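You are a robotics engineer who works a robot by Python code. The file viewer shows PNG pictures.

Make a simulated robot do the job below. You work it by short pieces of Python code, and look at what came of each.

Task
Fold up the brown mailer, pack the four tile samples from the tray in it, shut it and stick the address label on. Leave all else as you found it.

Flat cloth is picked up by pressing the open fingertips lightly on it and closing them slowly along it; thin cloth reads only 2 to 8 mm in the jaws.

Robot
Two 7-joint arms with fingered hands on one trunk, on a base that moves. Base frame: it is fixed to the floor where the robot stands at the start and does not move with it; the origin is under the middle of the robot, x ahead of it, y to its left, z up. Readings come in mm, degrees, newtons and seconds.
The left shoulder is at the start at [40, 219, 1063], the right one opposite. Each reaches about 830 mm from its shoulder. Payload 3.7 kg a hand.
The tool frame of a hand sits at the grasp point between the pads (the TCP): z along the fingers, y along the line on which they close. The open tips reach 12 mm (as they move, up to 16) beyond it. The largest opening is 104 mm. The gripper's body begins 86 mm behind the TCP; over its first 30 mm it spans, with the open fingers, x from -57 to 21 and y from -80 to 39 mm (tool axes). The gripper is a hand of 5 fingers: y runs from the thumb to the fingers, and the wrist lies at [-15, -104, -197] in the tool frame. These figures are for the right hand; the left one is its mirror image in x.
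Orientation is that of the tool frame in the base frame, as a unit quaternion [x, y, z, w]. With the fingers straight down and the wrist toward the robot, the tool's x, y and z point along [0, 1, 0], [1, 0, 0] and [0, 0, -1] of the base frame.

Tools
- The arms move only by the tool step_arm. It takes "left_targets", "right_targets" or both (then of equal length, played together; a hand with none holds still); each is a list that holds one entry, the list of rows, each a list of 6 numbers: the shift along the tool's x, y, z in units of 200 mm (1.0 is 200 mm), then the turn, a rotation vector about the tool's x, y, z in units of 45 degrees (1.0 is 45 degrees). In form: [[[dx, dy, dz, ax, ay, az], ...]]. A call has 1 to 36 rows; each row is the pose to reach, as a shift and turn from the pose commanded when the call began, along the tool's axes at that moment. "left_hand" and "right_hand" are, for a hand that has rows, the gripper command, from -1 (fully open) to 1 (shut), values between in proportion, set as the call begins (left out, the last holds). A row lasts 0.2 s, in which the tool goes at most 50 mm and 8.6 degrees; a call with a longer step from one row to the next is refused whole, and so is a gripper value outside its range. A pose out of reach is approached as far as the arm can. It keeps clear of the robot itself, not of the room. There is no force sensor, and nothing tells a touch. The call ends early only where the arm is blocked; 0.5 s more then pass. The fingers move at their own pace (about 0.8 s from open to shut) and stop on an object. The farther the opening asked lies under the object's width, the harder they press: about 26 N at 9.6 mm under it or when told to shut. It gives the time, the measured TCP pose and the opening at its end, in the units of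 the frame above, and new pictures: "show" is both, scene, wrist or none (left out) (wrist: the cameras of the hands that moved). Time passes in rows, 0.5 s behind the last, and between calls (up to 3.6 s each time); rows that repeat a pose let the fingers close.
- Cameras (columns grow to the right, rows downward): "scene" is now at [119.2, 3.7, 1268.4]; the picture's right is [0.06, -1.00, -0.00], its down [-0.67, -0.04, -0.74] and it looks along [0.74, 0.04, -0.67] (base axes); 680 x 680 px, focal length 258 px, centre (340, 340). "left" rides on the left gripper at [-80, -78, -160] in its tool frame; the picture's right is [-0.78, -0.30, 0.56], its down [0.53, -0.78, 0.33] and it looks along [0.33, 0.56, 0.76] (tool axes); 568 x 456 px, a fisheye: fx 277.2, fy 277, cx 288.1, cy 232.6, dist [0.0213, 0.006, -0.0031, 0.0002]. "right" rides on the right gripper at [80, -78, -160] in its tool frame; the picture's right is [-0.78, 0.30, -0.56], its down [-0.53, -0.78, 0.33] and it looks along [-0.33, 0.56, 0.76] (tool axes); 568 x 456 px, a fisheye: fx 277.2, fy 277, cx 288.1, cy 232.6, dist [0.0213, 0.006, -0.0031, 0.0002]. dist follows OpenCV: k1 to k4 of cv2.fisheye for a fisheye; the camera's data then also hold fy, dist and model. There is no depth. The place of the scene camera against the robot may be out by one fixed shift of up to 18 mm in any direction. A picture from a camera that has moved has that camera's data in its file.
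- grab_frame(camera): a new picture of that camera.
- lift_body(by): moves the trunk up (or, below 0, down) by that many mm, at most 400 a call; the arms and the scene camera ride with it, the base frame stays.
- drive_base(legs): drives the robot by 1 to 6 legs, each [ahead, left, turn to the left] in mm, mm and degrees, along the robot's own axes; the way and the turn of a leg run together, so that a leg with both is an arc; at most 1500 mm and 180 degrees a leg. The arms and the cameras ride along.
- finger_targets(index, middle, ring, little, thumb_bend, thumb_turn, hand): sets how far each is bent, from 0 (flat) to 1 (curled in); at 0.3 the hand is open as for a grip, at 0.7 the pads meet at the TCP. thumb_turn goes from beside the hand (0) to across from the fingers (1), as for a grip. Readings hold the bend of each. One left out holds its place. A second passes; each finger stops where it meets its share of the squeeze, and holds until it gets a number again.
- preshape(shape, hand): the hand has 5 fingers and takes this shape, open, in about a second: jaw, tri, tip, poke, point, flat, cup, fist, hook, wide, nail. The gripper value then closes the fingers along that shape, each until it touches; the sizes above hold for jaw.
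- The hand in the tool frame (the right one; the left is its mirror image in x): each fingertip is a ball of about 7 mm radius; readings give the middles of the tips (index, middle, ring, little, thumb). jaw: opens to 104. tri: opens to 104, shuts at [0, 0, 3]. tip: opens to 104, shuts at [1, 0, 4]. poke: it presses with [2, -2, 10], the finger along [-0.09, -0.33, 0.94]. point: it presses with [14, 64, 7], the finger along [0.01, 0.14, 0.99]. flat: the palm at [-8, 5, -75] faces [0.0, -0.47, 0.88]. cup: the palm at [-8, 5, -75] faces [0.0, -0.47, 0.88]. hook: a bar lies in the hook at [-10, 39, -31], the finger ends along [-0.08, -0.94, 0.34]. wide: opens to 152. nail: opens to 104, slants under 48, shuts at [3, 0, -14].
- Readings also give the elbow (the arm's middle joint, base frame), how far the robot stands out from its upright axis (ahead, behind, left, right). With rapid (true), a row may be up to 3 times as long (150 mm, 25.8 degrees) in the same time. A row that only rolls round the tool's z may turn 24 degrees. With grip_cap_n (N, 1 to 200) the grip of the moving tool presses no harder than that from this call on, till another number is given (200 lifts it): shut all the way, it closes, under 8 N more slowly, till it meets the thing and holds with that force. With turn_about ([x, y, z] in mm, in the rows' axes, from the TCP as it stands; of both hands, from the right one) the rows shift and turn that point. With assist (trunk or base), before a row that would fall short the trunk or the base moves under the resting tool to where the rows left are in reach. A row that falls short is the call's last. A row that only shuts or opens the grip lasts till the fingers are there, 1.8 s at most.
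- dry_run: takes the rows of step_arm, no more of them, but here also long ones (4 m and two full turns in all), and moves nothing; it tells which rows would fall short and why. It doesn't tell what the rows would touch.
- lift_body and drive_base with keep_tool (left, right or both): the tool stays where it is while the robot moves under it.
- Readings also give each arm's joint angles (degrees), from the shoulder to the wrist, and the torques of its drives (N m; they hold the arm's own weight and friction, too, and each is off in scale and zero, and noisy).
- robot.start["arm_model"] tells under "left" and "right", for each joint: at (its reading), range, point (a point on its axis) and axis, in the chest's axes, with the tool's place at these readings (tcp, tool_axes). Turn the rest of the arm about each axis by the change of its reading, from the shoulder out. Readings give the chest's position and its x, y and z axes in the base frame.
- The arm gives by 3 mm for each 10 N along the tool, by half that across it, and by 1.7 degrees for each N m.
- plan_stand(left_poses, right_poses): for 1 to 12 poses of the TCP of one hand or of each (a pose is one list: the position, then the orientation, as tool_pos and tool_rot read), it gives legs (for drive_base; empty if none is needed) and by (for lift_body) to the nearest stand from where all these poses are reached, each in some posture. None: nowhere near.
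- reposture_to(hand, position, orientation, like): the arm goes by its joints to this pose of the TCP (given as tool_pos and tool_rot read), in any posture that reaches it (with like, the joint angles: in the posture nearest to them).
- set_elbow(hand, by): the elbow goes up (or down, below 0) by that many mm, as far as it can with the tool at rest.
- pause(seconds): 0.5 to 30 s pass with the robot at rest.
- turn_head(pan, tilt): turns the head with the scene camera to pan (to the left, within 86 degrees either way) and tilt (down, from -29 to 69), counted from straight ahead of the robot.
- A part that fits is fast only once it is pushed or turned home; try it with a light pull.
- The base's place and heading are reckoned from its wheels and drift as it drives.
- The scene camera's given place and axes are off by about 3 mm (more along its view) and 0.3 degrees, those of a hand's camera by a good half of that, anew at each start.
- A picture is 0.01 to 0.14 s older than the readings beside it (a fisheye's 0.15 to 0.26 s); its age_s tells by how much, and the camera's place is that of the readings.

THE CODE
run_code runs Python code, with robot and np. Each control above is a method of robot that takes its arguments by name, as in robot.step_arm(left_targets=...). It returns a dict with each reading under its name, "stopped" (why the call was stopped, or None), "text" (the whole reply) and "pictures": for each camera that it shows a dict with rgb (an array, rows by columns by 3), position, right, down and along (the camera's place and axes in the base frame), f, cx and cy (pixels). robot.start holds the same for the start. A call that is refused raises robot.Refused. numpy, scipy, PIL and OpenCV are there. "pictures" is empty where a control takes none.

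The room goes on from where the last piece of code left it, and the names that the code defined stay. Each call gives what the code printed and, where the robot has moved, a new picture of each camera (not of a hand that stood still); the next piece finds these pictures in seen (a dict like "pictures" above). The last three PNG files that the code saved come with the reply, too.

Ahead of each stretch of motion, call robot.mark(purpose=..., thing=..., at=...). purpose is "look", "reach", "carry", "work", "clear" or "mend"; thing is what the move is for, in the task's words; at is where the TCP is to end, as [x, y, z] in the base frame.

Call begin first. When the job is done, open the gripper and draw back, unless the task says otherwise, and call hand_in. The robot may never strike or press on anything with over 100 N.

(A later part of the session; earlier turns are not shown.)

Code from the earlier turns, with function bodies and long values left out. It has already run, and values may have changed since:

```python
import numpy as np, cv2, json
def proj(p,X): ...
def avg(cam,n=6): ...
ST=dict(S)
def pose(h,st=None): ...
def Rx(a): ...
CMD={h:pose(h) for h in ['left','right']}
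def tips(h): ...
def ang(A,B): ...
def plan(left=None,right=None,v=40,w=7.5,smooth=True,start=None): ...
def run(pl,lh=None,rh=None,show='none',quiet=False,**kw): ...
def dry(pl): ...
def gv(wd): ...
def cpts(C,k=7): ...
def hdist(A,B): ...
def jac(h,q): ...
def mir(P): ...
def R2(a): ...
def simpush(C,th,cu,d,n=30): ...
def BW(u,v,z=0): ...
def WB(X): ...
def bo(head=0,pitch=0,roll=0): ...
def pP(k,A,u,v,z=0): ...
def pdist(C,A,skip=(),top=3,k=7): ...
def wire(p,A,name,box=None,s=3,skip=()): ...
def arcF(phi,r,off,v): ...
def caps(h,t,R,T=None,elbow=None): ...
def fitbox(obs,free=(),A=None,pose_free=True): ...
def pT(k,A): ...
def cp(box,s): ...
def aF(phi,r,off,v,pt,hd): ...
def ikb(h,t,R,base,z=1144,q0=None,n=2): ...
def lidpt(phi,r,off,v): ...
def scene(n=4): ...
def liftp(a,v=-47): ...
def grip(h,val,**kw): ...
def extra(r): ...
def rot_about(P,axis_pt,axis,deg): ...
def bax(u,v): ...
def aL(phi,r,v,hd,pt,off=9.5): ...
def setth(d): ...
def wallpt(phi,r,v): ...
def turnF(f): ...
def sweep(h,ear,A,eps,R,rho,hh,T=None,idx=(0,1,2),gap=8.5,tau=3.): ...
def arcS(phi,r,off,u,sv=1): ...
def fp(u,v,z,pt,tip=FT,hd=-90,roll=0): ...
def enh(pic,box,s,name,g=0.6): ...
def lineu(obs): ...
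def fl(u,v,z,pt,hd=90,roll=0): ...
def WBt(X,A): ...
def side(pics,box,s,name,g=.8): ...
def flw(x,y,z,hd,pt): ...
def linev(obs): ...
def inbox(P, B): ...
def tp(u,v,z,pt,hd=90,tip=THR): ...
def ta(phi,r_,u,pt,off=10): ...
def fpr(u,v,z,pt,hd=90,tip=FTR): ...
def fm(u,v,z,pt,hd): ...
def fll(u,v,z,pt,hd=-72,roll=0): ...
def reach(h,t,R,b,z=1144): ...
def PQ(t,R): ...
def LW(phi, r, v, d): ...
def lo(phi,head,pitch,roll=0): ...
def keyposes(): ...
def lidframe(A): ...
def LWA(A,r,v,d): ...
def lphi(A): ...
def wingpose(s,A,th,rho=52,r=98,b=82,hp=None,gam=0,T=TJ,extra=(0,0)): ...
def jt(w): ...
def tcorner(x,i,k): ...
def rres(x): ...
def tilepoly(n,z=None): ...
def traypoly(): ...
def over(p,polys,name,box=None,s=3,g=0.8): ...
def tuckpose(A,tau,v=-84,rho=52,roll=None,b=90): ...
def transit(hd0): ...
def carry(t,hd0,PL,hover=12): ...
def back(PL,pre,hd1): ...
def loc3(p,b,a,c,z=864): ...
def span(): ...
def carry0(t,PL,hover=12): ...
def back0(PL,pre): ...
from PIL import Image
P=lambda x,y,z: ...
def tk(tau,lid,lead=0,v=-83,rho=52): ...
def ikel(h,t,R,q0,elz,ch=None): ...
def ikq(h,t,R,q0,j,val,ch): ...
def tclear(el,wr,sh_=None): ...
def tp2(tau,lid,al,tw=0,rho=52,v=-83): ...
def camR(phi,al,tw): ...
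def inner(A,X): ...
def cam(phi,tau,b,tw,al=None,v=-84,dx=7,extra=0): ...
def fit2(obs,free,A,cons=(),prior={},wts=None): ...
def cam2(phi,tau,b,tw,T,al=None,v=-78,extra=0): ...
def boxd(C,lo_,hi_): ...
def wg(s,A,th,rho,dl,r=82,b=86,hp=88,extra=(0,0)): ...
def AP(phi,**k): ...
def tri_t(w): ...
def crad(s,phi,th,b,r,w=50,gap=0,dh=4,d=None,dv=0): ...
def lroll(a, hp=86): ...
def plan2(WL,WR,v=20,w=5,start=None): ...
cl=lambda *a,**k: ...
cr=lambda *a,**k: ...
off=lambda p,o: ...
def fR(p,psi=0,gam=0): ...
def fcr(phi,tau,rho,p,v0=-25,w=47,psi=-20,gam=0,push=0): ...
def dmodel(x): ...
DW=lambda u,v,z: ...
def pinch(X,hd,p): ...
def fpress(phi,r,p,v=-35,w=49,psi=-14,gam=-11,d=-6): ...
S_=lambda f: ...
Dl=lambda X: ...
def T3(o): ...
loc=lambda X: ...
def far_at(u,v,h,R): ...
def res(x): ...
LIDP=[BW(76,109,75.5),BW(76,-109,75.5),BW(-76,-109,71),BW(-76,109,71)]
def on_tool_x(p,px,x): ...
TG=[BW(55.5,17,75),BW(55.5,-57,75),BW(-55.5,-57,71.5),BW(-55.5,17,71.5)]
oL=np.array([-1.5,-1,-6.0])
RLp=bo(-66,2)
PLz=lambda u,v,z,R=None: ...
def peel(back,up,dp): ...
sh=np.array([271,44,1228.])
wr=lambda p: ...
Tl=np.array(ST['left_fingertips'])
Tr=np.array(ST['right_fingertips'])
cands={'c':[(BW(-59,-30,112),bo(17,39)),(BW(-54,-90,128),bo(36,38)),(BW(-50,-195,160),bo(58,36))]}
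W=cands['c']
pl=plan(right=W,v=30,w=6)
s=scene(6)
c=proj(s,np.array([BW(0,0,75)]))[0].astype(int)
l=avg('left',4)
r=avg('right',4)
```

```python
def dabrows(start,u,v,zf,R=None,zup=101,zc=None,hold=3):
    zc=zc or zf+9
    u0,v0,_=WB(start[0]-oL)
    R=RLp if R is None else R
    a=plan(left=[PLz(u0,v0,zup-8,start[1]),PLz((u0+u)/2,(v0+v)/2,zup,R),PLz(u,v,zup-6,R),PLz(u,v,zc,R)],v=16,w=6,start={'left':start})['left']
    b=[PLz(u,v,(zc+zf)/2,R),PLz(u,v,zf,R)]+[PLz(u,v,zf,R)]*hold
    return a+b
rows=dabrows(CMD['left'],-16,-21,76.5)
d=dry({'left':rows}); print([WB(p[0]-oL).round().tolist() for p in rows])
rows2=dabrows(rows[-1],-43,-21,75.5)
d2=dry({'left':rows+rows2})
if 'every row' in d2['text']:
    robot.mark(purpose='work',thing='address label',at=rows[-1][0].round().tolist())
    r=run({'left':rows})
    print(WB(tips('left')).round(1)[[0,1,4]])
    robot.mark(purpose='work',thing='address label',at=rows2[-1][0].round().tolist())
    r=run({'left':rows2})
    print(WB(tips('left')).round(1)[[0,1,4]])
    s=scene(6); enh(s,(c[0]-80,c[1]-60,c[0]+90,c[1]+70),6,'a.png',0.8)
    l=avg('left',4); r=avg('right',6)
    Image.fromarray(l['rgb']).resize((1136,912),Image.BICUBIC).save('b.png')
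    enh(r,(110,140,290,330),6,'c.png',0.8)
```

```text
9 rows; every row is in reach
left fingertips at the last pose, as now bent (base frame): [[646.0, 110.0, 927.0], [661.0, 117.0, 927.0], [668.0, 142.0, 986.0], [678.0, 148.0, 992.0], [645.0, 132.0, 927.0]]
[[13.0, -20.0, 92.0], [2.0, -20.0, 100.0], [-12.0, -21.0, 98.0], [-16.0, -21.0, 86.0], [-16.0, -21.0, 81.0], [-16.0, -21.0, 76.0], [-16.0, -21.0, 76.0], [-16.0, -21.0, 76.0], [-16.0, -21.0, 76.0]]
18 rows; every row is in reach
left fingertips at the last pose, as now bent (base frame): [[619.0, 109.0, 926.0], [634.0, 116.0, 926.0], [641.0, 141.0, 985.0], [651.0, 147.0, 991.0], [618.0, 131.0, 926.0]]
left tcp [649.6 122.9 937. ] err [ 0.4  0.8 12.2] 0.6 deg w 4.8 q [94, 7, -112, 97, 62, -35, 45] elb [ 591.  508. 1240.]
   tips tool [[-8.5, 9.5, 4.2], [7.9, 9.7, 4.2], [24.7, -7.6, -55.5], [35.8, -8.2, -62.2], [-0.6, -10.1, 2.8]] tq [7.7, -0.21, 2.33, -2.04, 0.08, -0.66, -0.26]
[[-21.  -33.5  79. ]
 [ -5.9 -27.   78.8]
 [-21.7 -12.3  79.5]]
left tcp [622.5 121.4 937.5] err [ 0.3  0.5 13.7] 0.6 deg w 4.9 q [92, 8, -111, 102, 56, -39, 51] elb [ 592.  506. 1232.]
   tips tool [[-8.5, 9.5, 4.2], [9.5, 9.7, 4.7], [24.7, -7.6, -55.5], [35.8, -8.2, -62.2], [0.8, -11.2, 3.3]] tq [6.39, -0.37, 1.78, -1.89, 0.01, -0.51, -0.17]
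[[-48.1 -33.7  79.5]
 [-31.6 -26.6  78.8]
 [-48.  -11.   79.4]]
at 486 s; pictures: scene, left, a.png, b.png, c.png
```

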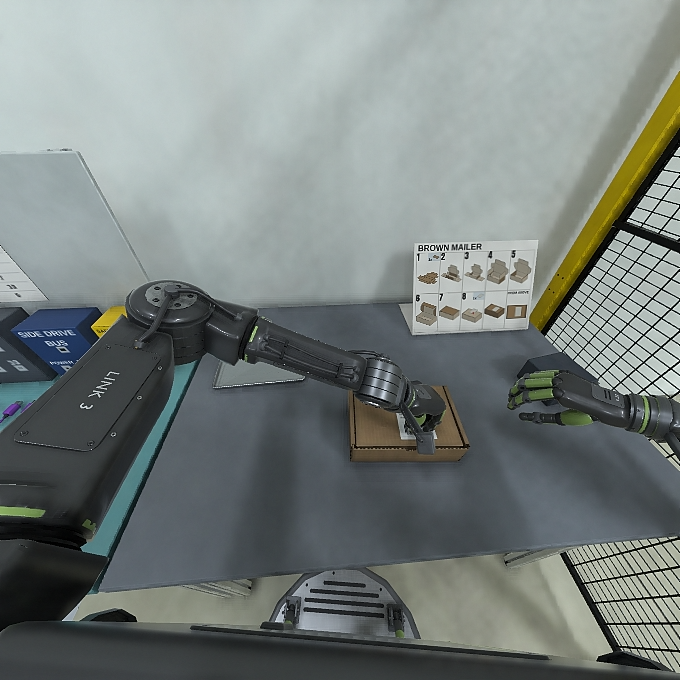

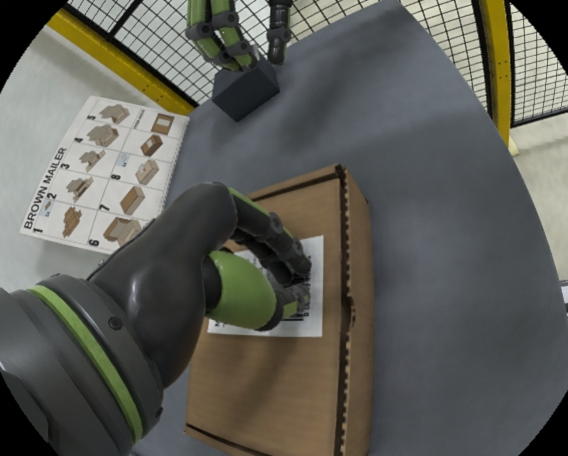

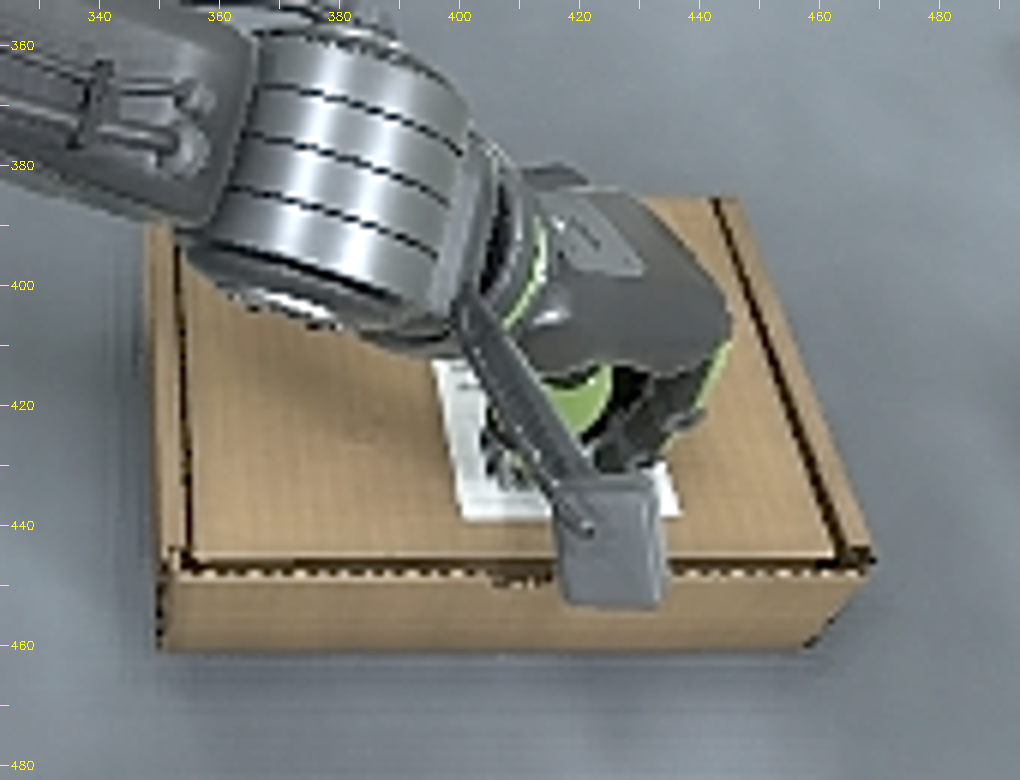

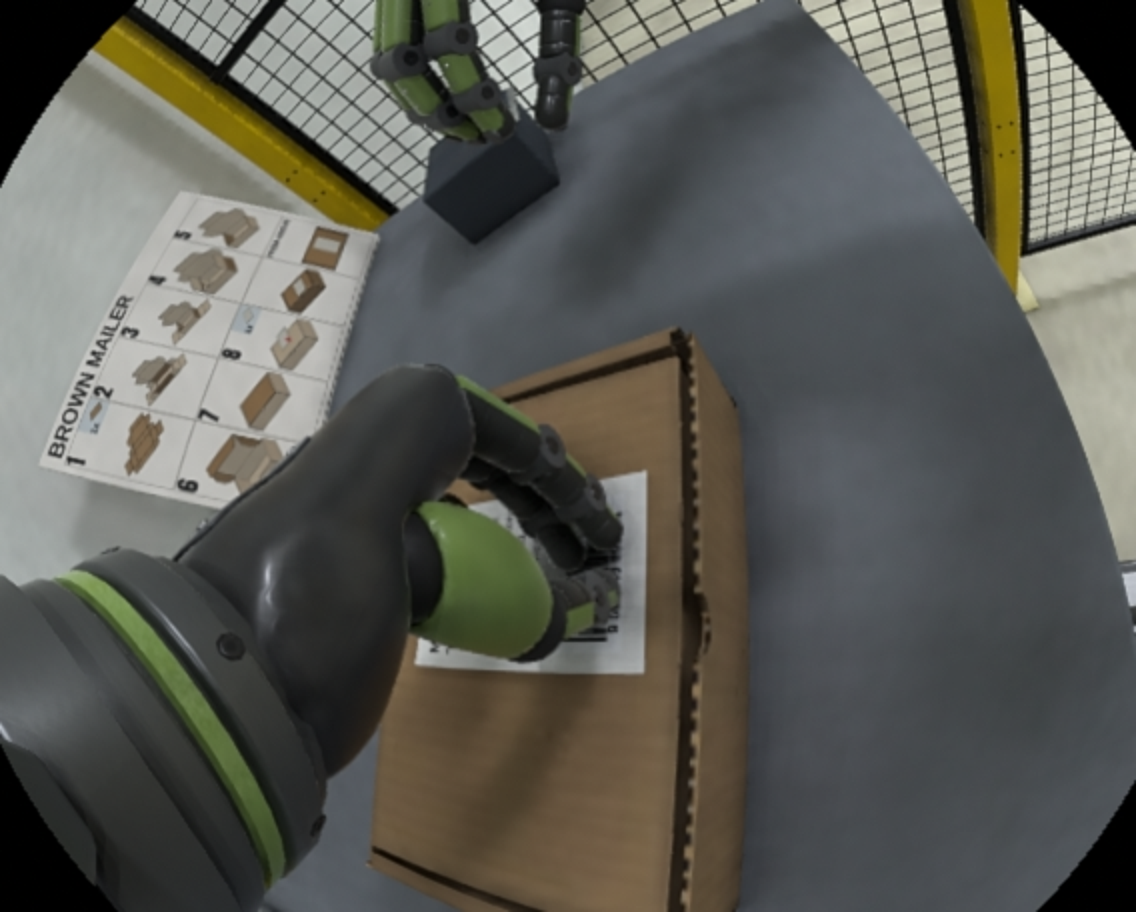

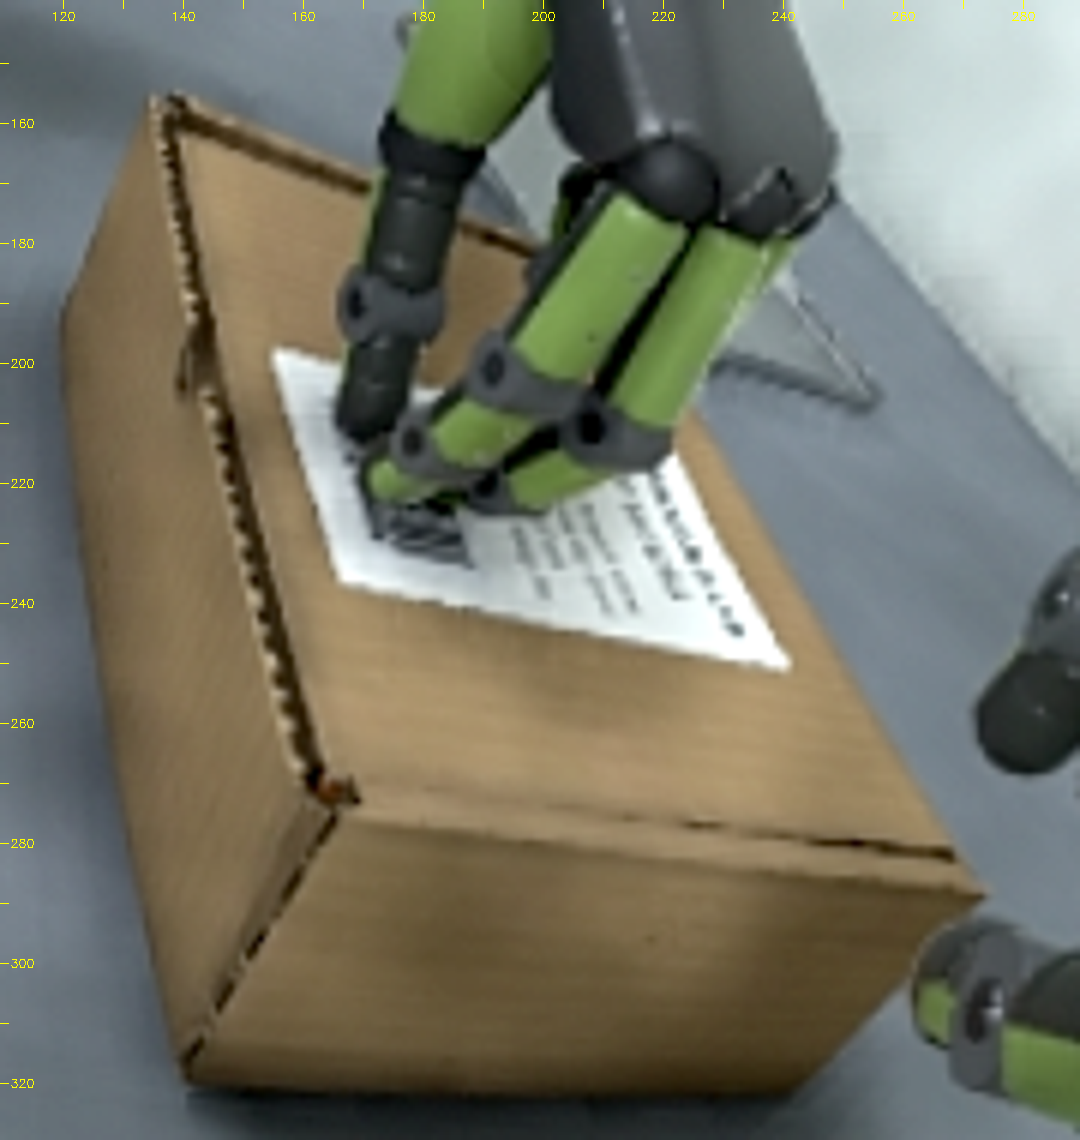

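```python
RL2=bo(-86,2)
st=CMD['left']
up=[PLz(-43,-21,86),PLz(-43,-21,98)]
turn=plan(left=[PLz(-43,-21,101,bo(-76,2)),PLz(-42,-21,93,RL2)],v=16,w=7,start={'left':up[-1]})['left']
allr=up+turn+[PLz(-42,-21,76,RL2)]+dabrows(PLz(-42,-21,76,RL2),-3,-21,77,RL2)+dabrows(PLz(-3,-21,77,RL2),37,-21,78.5,RL2)
d=dry({'left':allr})
if 'every row' in d['text']:
    robot.mark(purpose='work',thing='address label',at=PLz(-42,-21,76,RL2)[0].round().tolist())
    run({'left':up},quiet=True)
    run({'left':turn},lh=gv(38))
    print(WB(tips('left')).round(1)[[0,1,4]])
    s=scene(6); enh(s,(c[0]-80,c[1]-60,c[0]+90,c[1]+70),6,'a.png',0.8)
    l=avg('left',4); r=avg('right',6)
    Image.fromarray(l['rgb']).resize((1136,912),Image.BICUBIC).save('b.png')
    enh(r,(110,140,290,330),6,'c.png',0.8)
```

```text
28 rows; every row is in reach
left fingertips at the last pose, as now bent (base frame): [[695.0, 115.0, 929.0], [713.0, 116.0, 929.0], [727.0, 137.0, 988.0], [738.0, 139.0, 994.0], [702.0, 136.0, 929.0]]
left tcp [622.9 121.7 948.1] err [-0.3  0.8  6.8] 0.4 deg w 36.8 q [96, 8, -114, 96, 91, -27, 5] elb [ 588.  508. 1258.]
   tips tool [[-8.5, 25.8, 3.9], [7.4, 25.5, 4.1], [24.7, -7.6, -55.5], [35.8, -8.2, -62.2], [0.2, -27.0, 3.0]] tq [11.98, 0.98, 7.52, -2.47, 0.08, 0.28, -0.12]
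[[-50.6 -47.6  91. ]
 [-34.8 -46.3  90.7]
 [-45.4   5.6  89.7]]
at 488 s; pictures: scene, left, a.png, b.png, c.png
```

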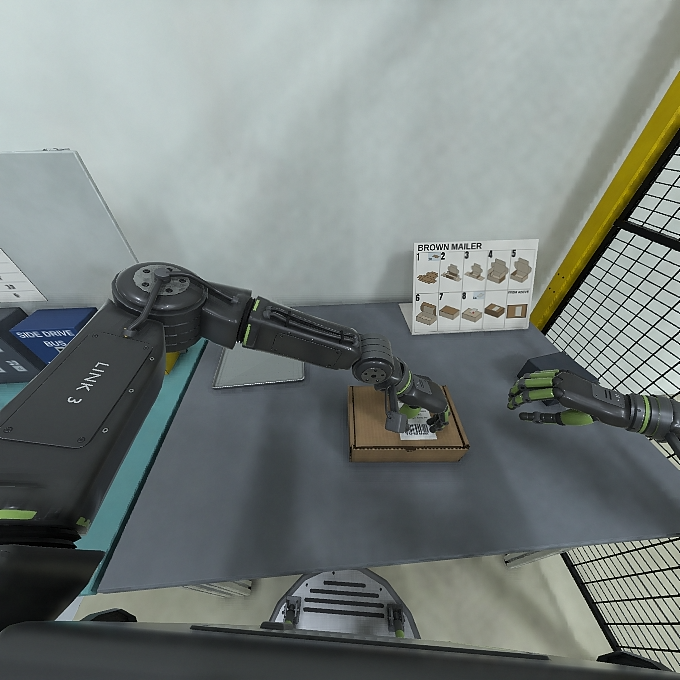

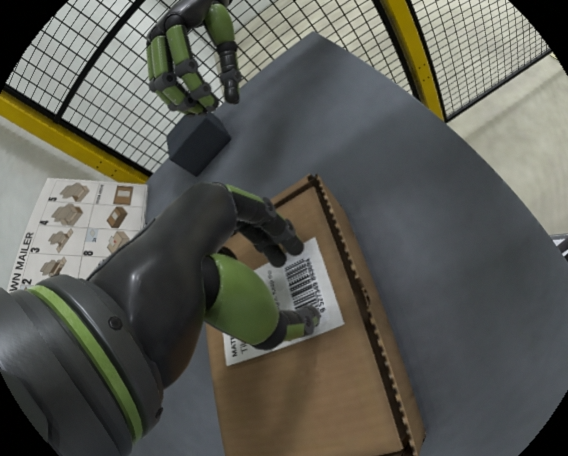

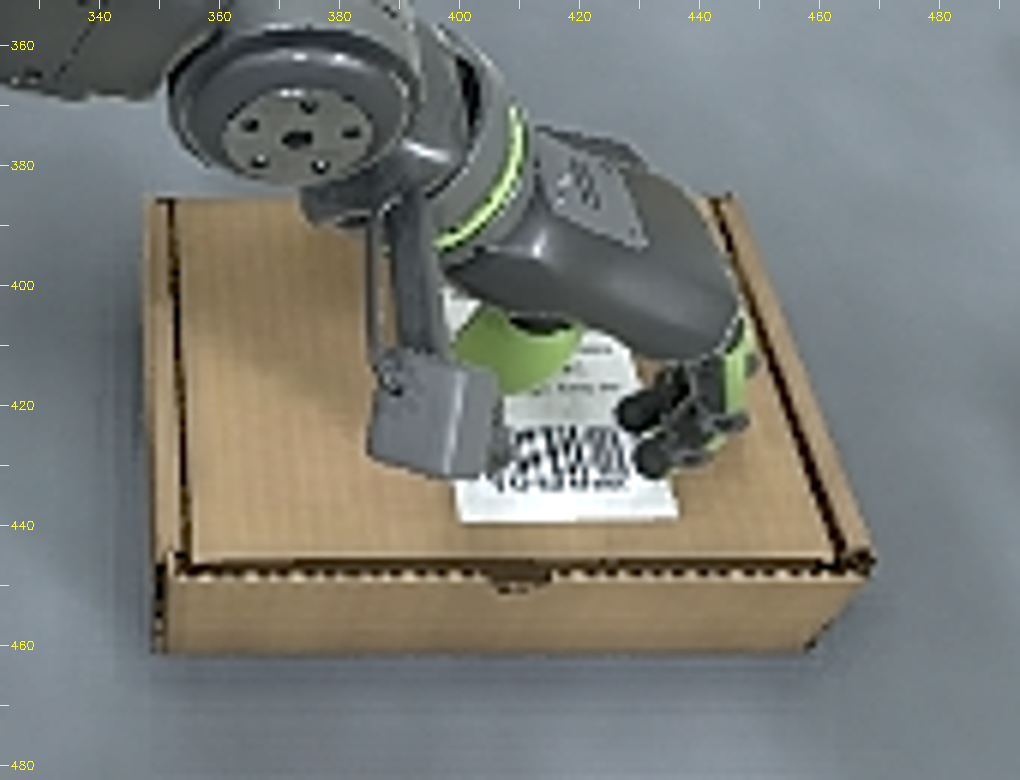

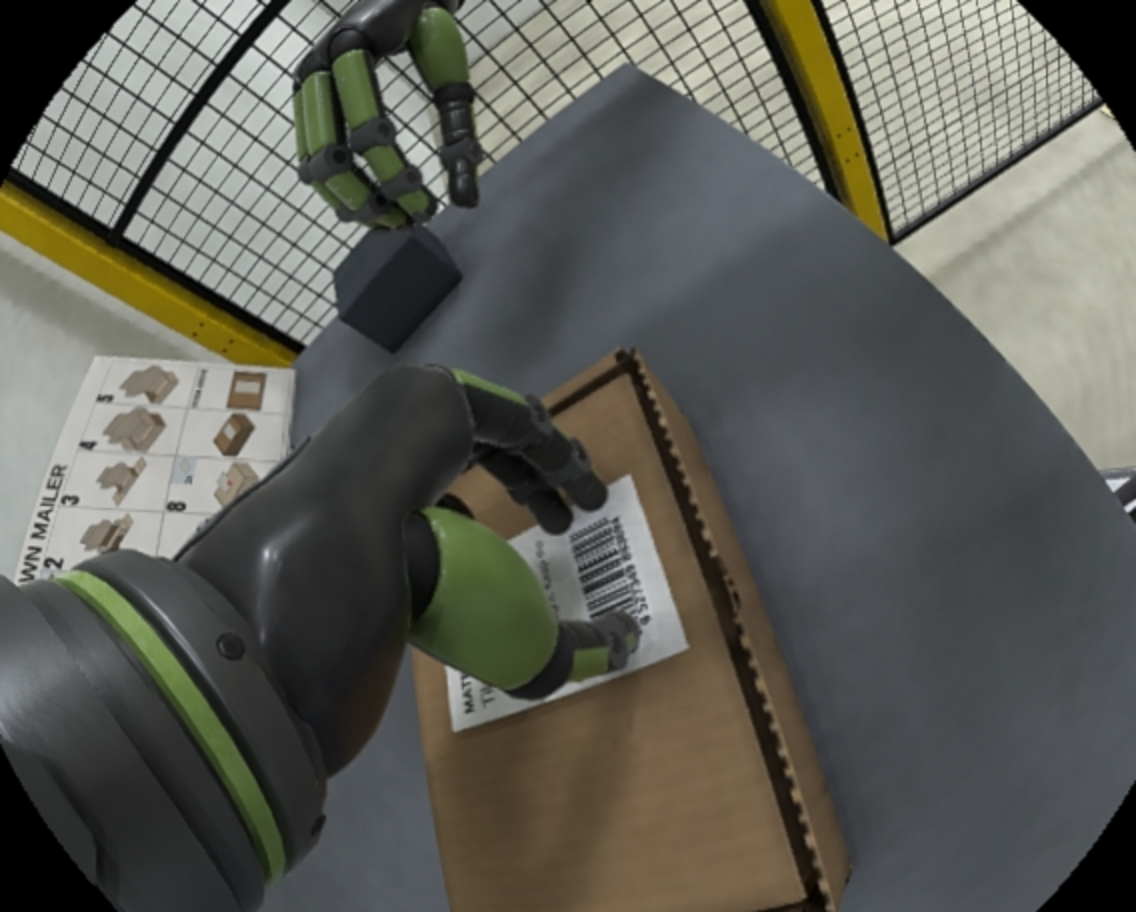

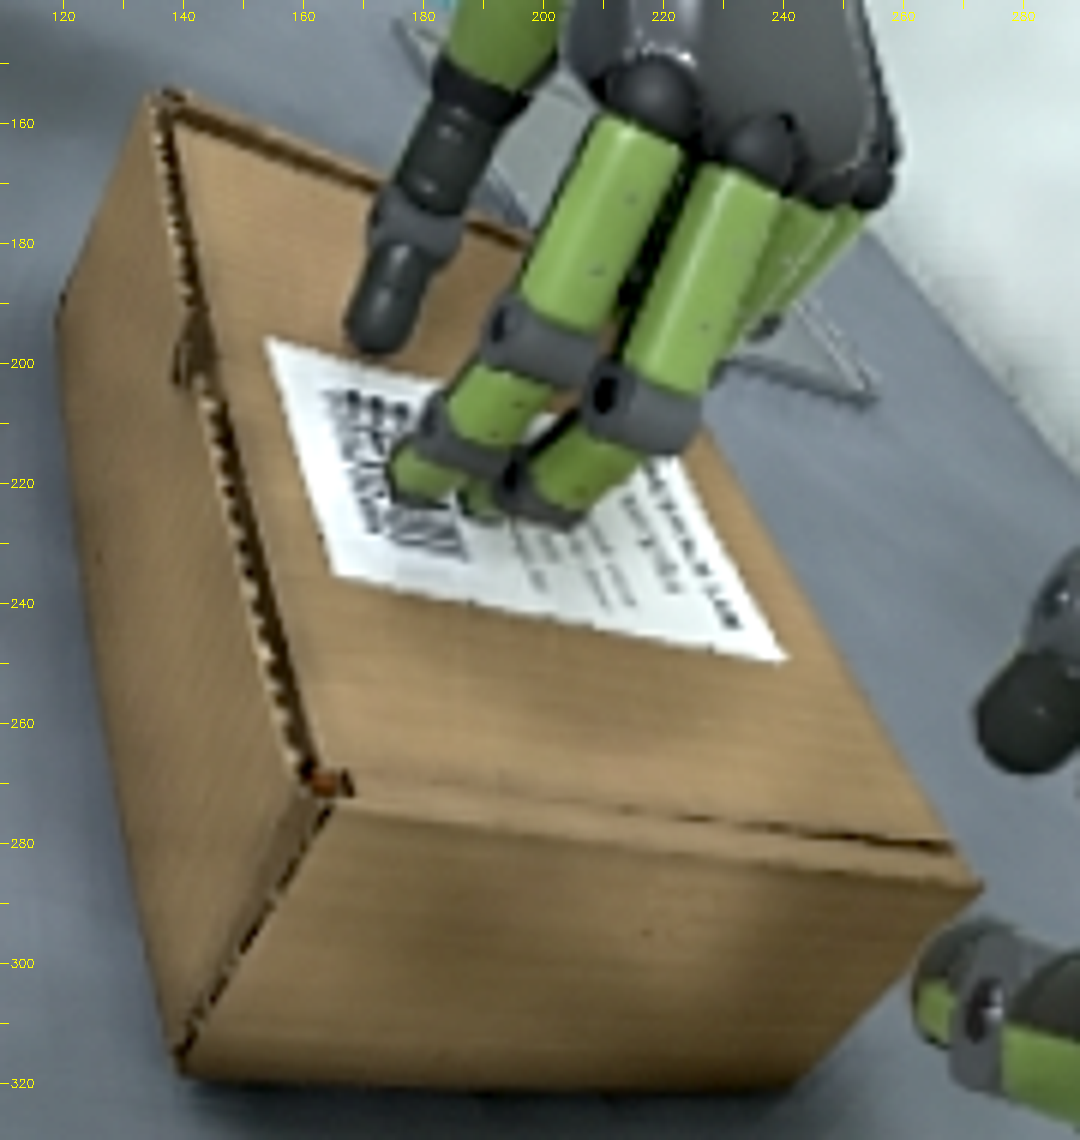

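```python
r1=[PLz(-42,-21,85,RL2),PLz(-42,-21,80,RL2)]+[PLz(-42,-21,75.5,RL2)]*4
r2=dabrows(r1[-1],-2,-21,76.5,RL2); r3=dabrows(r2[-1],39,-21,78,RL2)
for rr in (r1,r2,r3):
    robot.mark(purpose='work',thing='address label',at=rr[-1][0].round().tolist())
    r=run({'left':rr})
    print(WB(tips('left')).round(1)[[0,1,4]])
    if r['stopped']: break
s=scene(6); enh(s,(c[0]-80,c[1]-60,c[0]+90,c[1]+70),6,'a.png',0.8)
l=avg('left',4); r=avg('right',6)
Image.fromarray(l['rgb']).resize((1136,912),Image.BICUBIC).save('b.png')
enh(r,(110,140,290,330),6,'c.png',0.8)
```

```text
left tcp [624.3 120.6 938.3] err [ 1.1 -0.3 14.5] 0.3 deg w 37.1 q [95, 7, -114, 95, 91, -27, 5] elb [ 589.  500. 1251.]
   tips tool [[-8.5, 25.8, 3.9], [7.4, 25.5, 4.1], [24.7, -7.6, -55.5], [35.8, -8.2, -62.2], [0.2, -27.0, 3.0]] tq [7.29, -0.31, 1.62, -1.75, -0.27, -0.67, -0.23]
[[-49.3 -48.7  81. ]
 [-33.4 -47.4  80.7]
 [-44.1   4.5  80.1]]
left tcp [665.2 123.6 939. ] err [ 2.   0.9 14.2] 0.3 deg w 36.5 q [92, 7, -110, 86, 100, -32, -10] elb [ 591.  501. 1229.]
   tips tool [[-8.5, 25.8, 3.9], [7.4, 25.5, 4.1], [24.7, -7.6, -55.5], [35.8, -8.2, -62.2], [0.2, -27.0, 3.0]] tq [7.19, -0.31, 1.73, -1.82, -0.1, -0.54, -0.27]
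[[ -8.2 -47.6  81.7]
 [  7.6 -46.2  81.4]
 [ -3.1   5.7  80.8]]
left tcp [704.6 123.6 940.9] err [ 0.5 -1.  14.6] 0.4 deg w 38.8 q [88, 6, -105, 75, 107, -38, -23] elb [ 591.  494. 1210.]
   tips tool [[-8.5, 25.8, 3.9], [7.4, 25.5, 4.1], [24.7, -7.6, -55.5], [35.8, -8.2, -62.2], [-1.4, -26.7, 3.4]] tq [8.56, 0.24, 2.28, -2.18, -0.37, -0.34, -0.29]
[[ 31.1 -49.3  83.6]
 [ 47.  -48.   83.3]
 [ 34.7   3.5  82.3]]
at 494 s; pictures: scene, left, a.png, b.png, c.png
```

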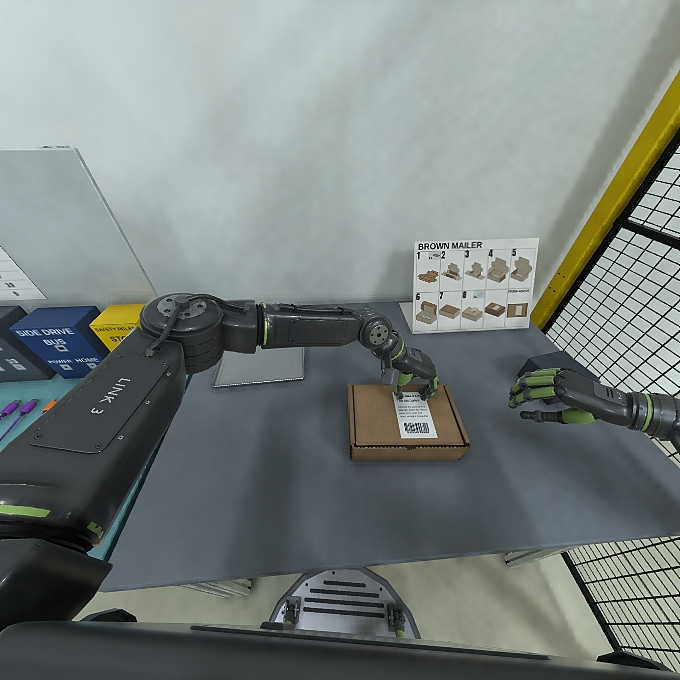

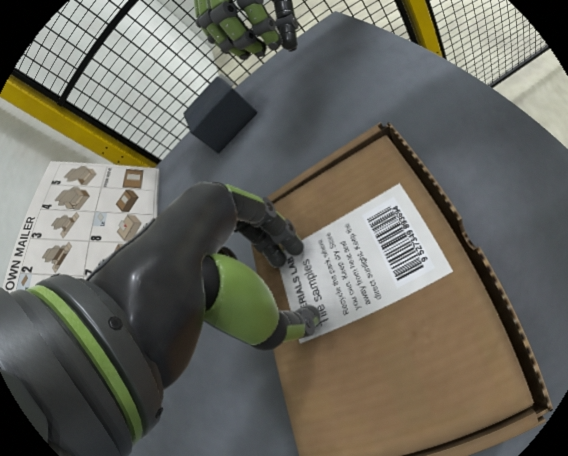

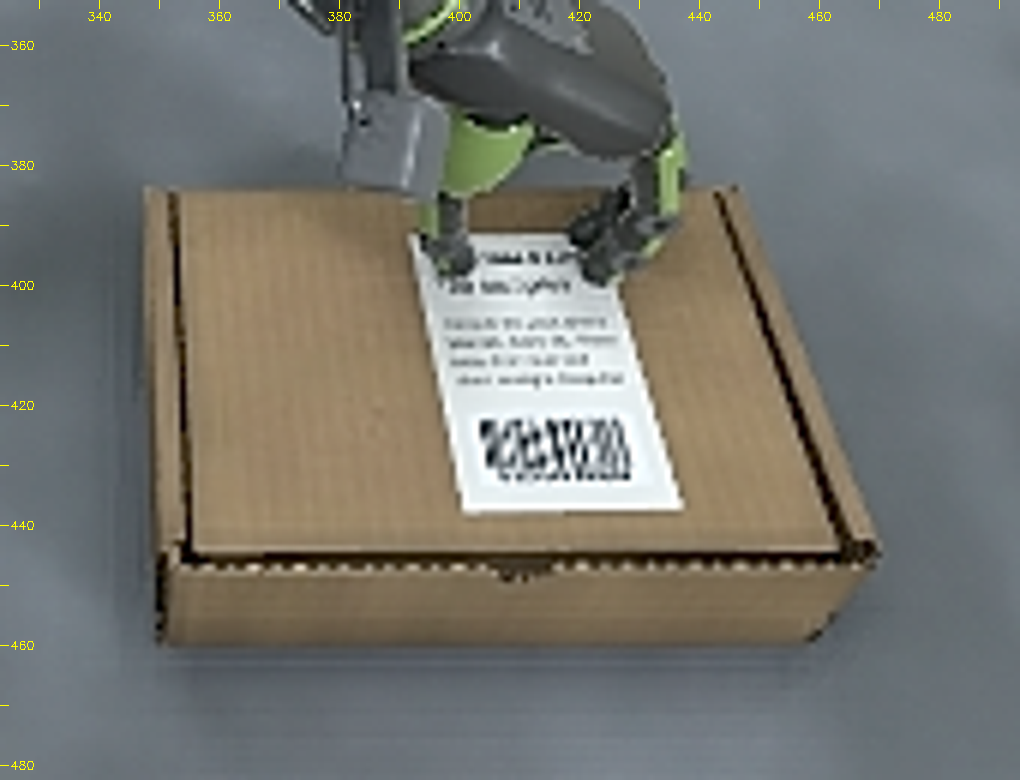

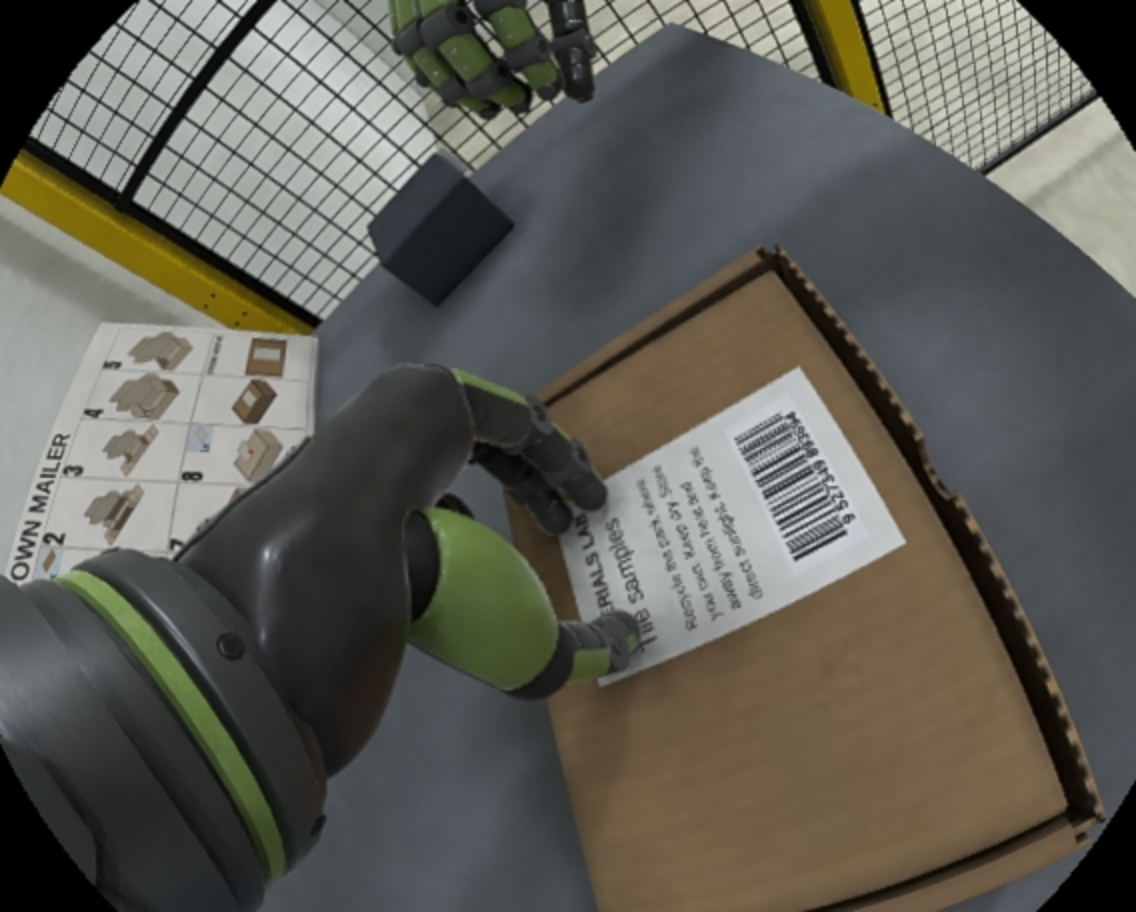

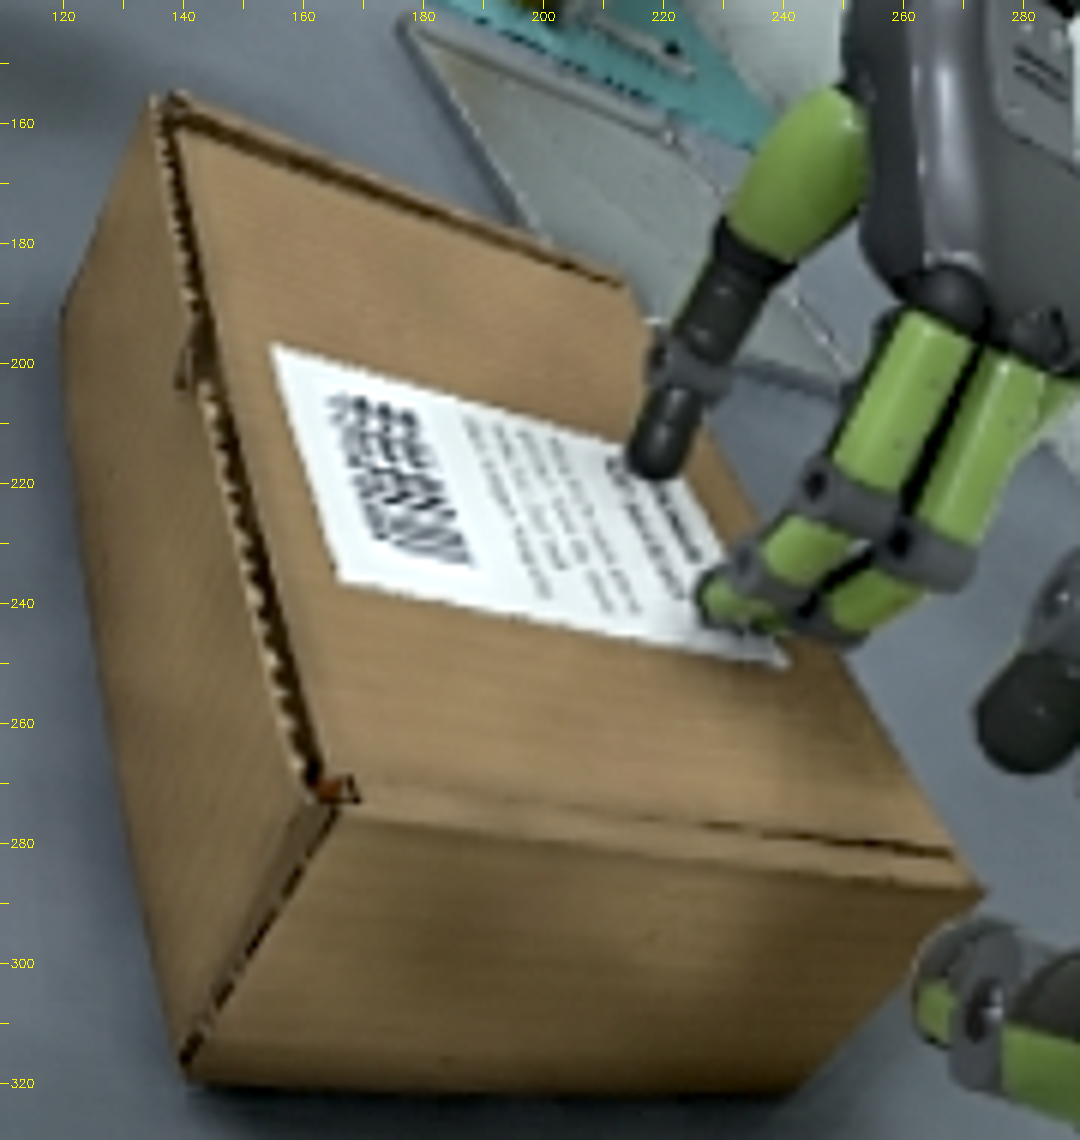

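```python
up=[PLz(39,-21,86,RL2),PLz(39,-21,100,RL2),PLz(38,-18,120,RL2)]
WL=[(BW(25,50,160),bo(-80,8)),(BW(0,200,195),bo(-68,18))]
WR=[(BW(-55,-215,172),bo(58,36)),(BW(-62,-250,190),bo(58,34))]
pl=plan(left=WL,right=WR,v=35,w=6,start={'left':up[-1],'right':CMD['right']})
d=dry({'left':up+pl['left'],'right':[CMD['right']]*3+pl['right']})
if 'every row' in d['text']:
    robot.mark(purpose='clear',thing='brown mailer',at=WL[-1][0].round().tolist())
    run({'left':up},quiet=True)
    r=run(pl,lh=-1,rh=-1)
    s=scene(8); enh(s,(c[0]-80,c[1]-60,c[0]+90,c[1]+70),6,'a.png',0.8)
    l=avg('left',6); r=avg('right',6)
    Image.fromarray(l['rgb']).resize((1136,912),Image.BICUBIC).save('b.png')
    Image.fromarray(r['rgb']).resize((1136,912),Image.BICUBIC).save('c.png')
```

```text
12 rows; every row is in reach
left fingertips at the last pose, as now bent (base frame): [[661.0, 319.0, 1058.0], [677.0, 326.0, 1058.0], [672.0, 379.0, 1104.0], [681.0, 386.0, 1109.0], [647.0, 368.0, 1042.0]]
right fingertips at the last pose, as now bent (base frame): [[621.0, -93.0, 1048.0], [636.0, -101.0, 1048.0], [650.0, -111.0, 1052.0], [659.0, -123.0, 1062.0], [613.0, -120.0, 1029.0]]
left tcp [ 658.7  345.8 1053.2] err [1.9 1.2 3.9] 0.7 deg w 97.8 q [102, 59, -108, 122, 100, -26, -10] elb [ 451.  744. 1258.]
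   tips tool [[-9.1, 57.4, 2.8], [8.0, 59.2, 4.0], [24.7, -7.6, -55.5], [35.8, -8.2, -62.2], [-0.1, -59.9, 0.6]] tq [9.01, -0.64, 7.1, -1.88, 0.17, 0.56, -0.11]
right tcp [ 617.4 -108.8 1042.5] err [ 2.5 -1.1 -1.8] 0.1 deg w 97.1 q [-27, 71, 30, 98, 141, -65, -77] elb [ 239. -256. 1137.]
   tips tool [[6.5, 58.7, 2.0], [-11.5, 58.8, 4.2], [-27.5, 59.4, 0.4], [-41.5, 55.5, -18.5], [0.0, -58.2, 1.2]] tq [5.05, 12.07, 6.24, 2.14, 0.73, 0.44, -0.09]
at 501 s; pictures: scene, right, left, a.png, b.png, c.png
```

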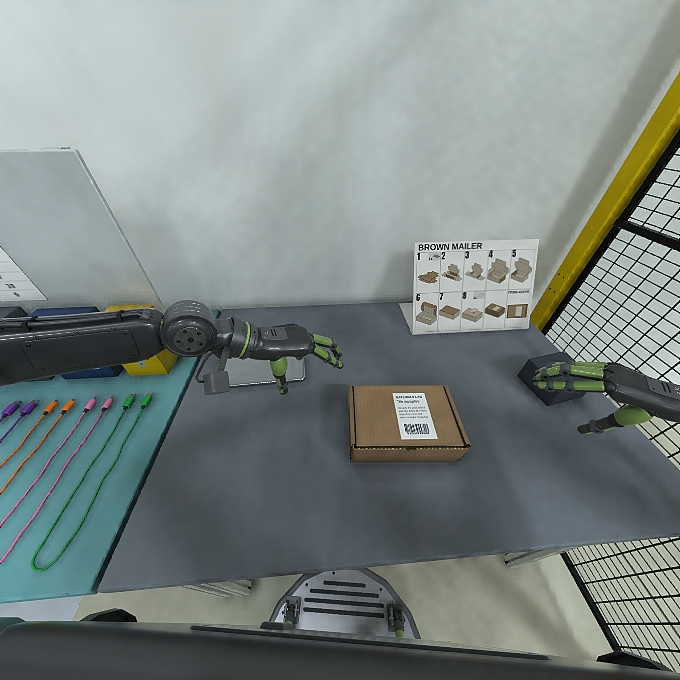

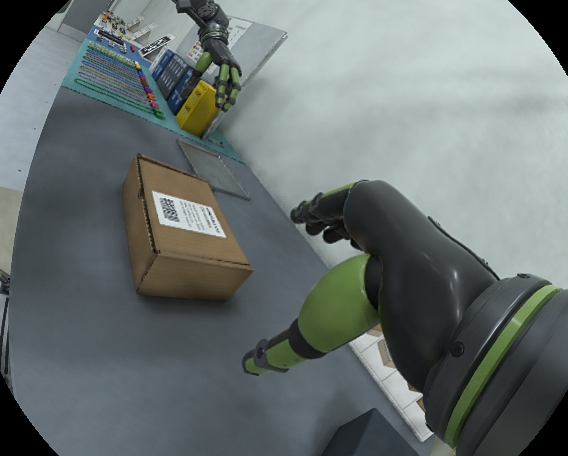

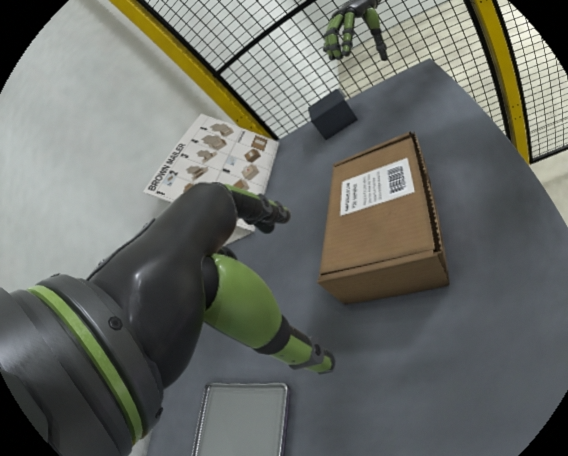

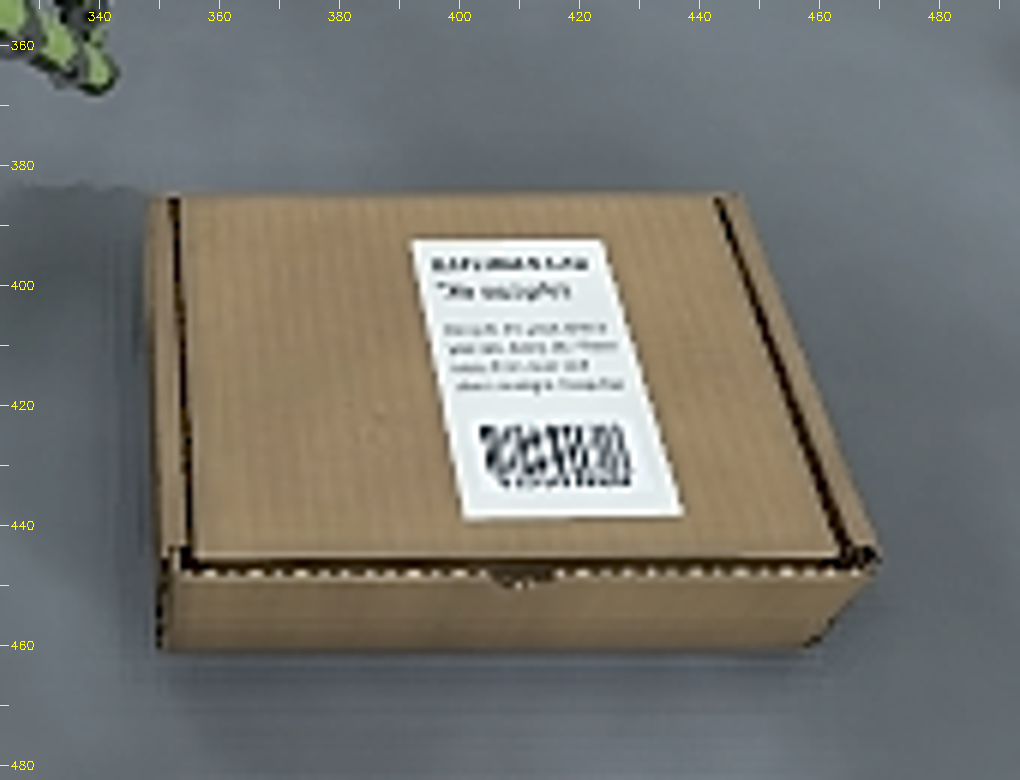

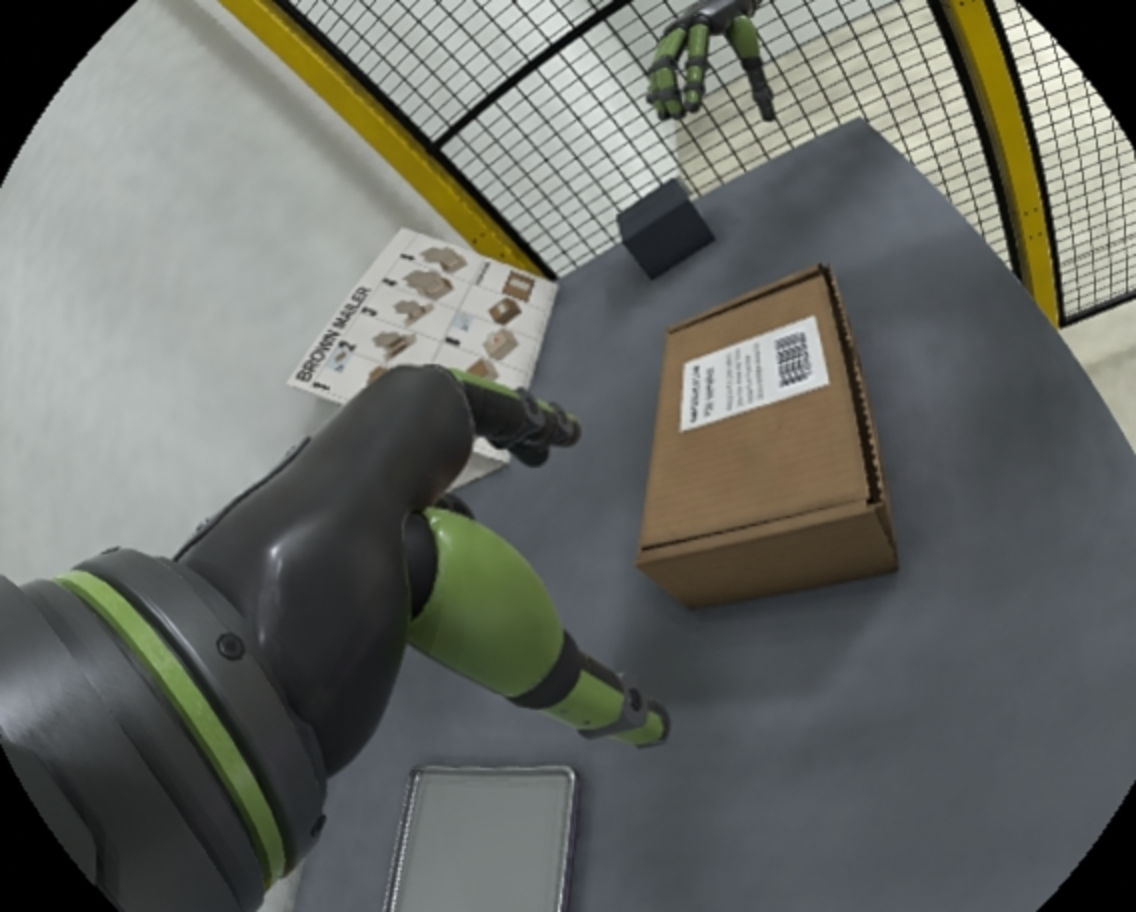

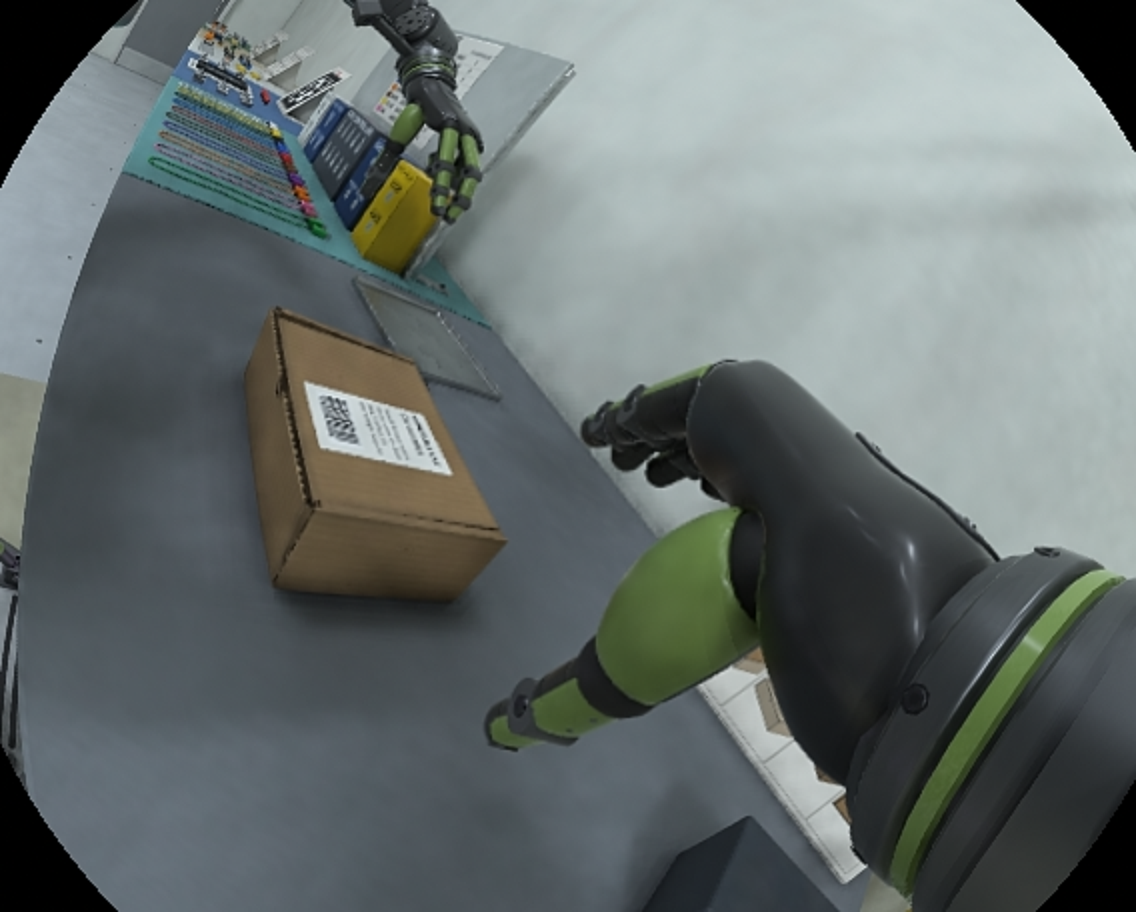

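```python
s=scene(8)
over(s,[TG,LIDP],'a.png',(330,360,490,480),6)
Image.fromarray(robot.start['pictures']['scene']['rgb']).resize((1020,1020),Image.BICUBIC).save('b.png')
enh(s,(405,230,550,340),7,'c.png',1.0)
```

```text
at 503 s; pictures: a.png, b.png, c.png
```

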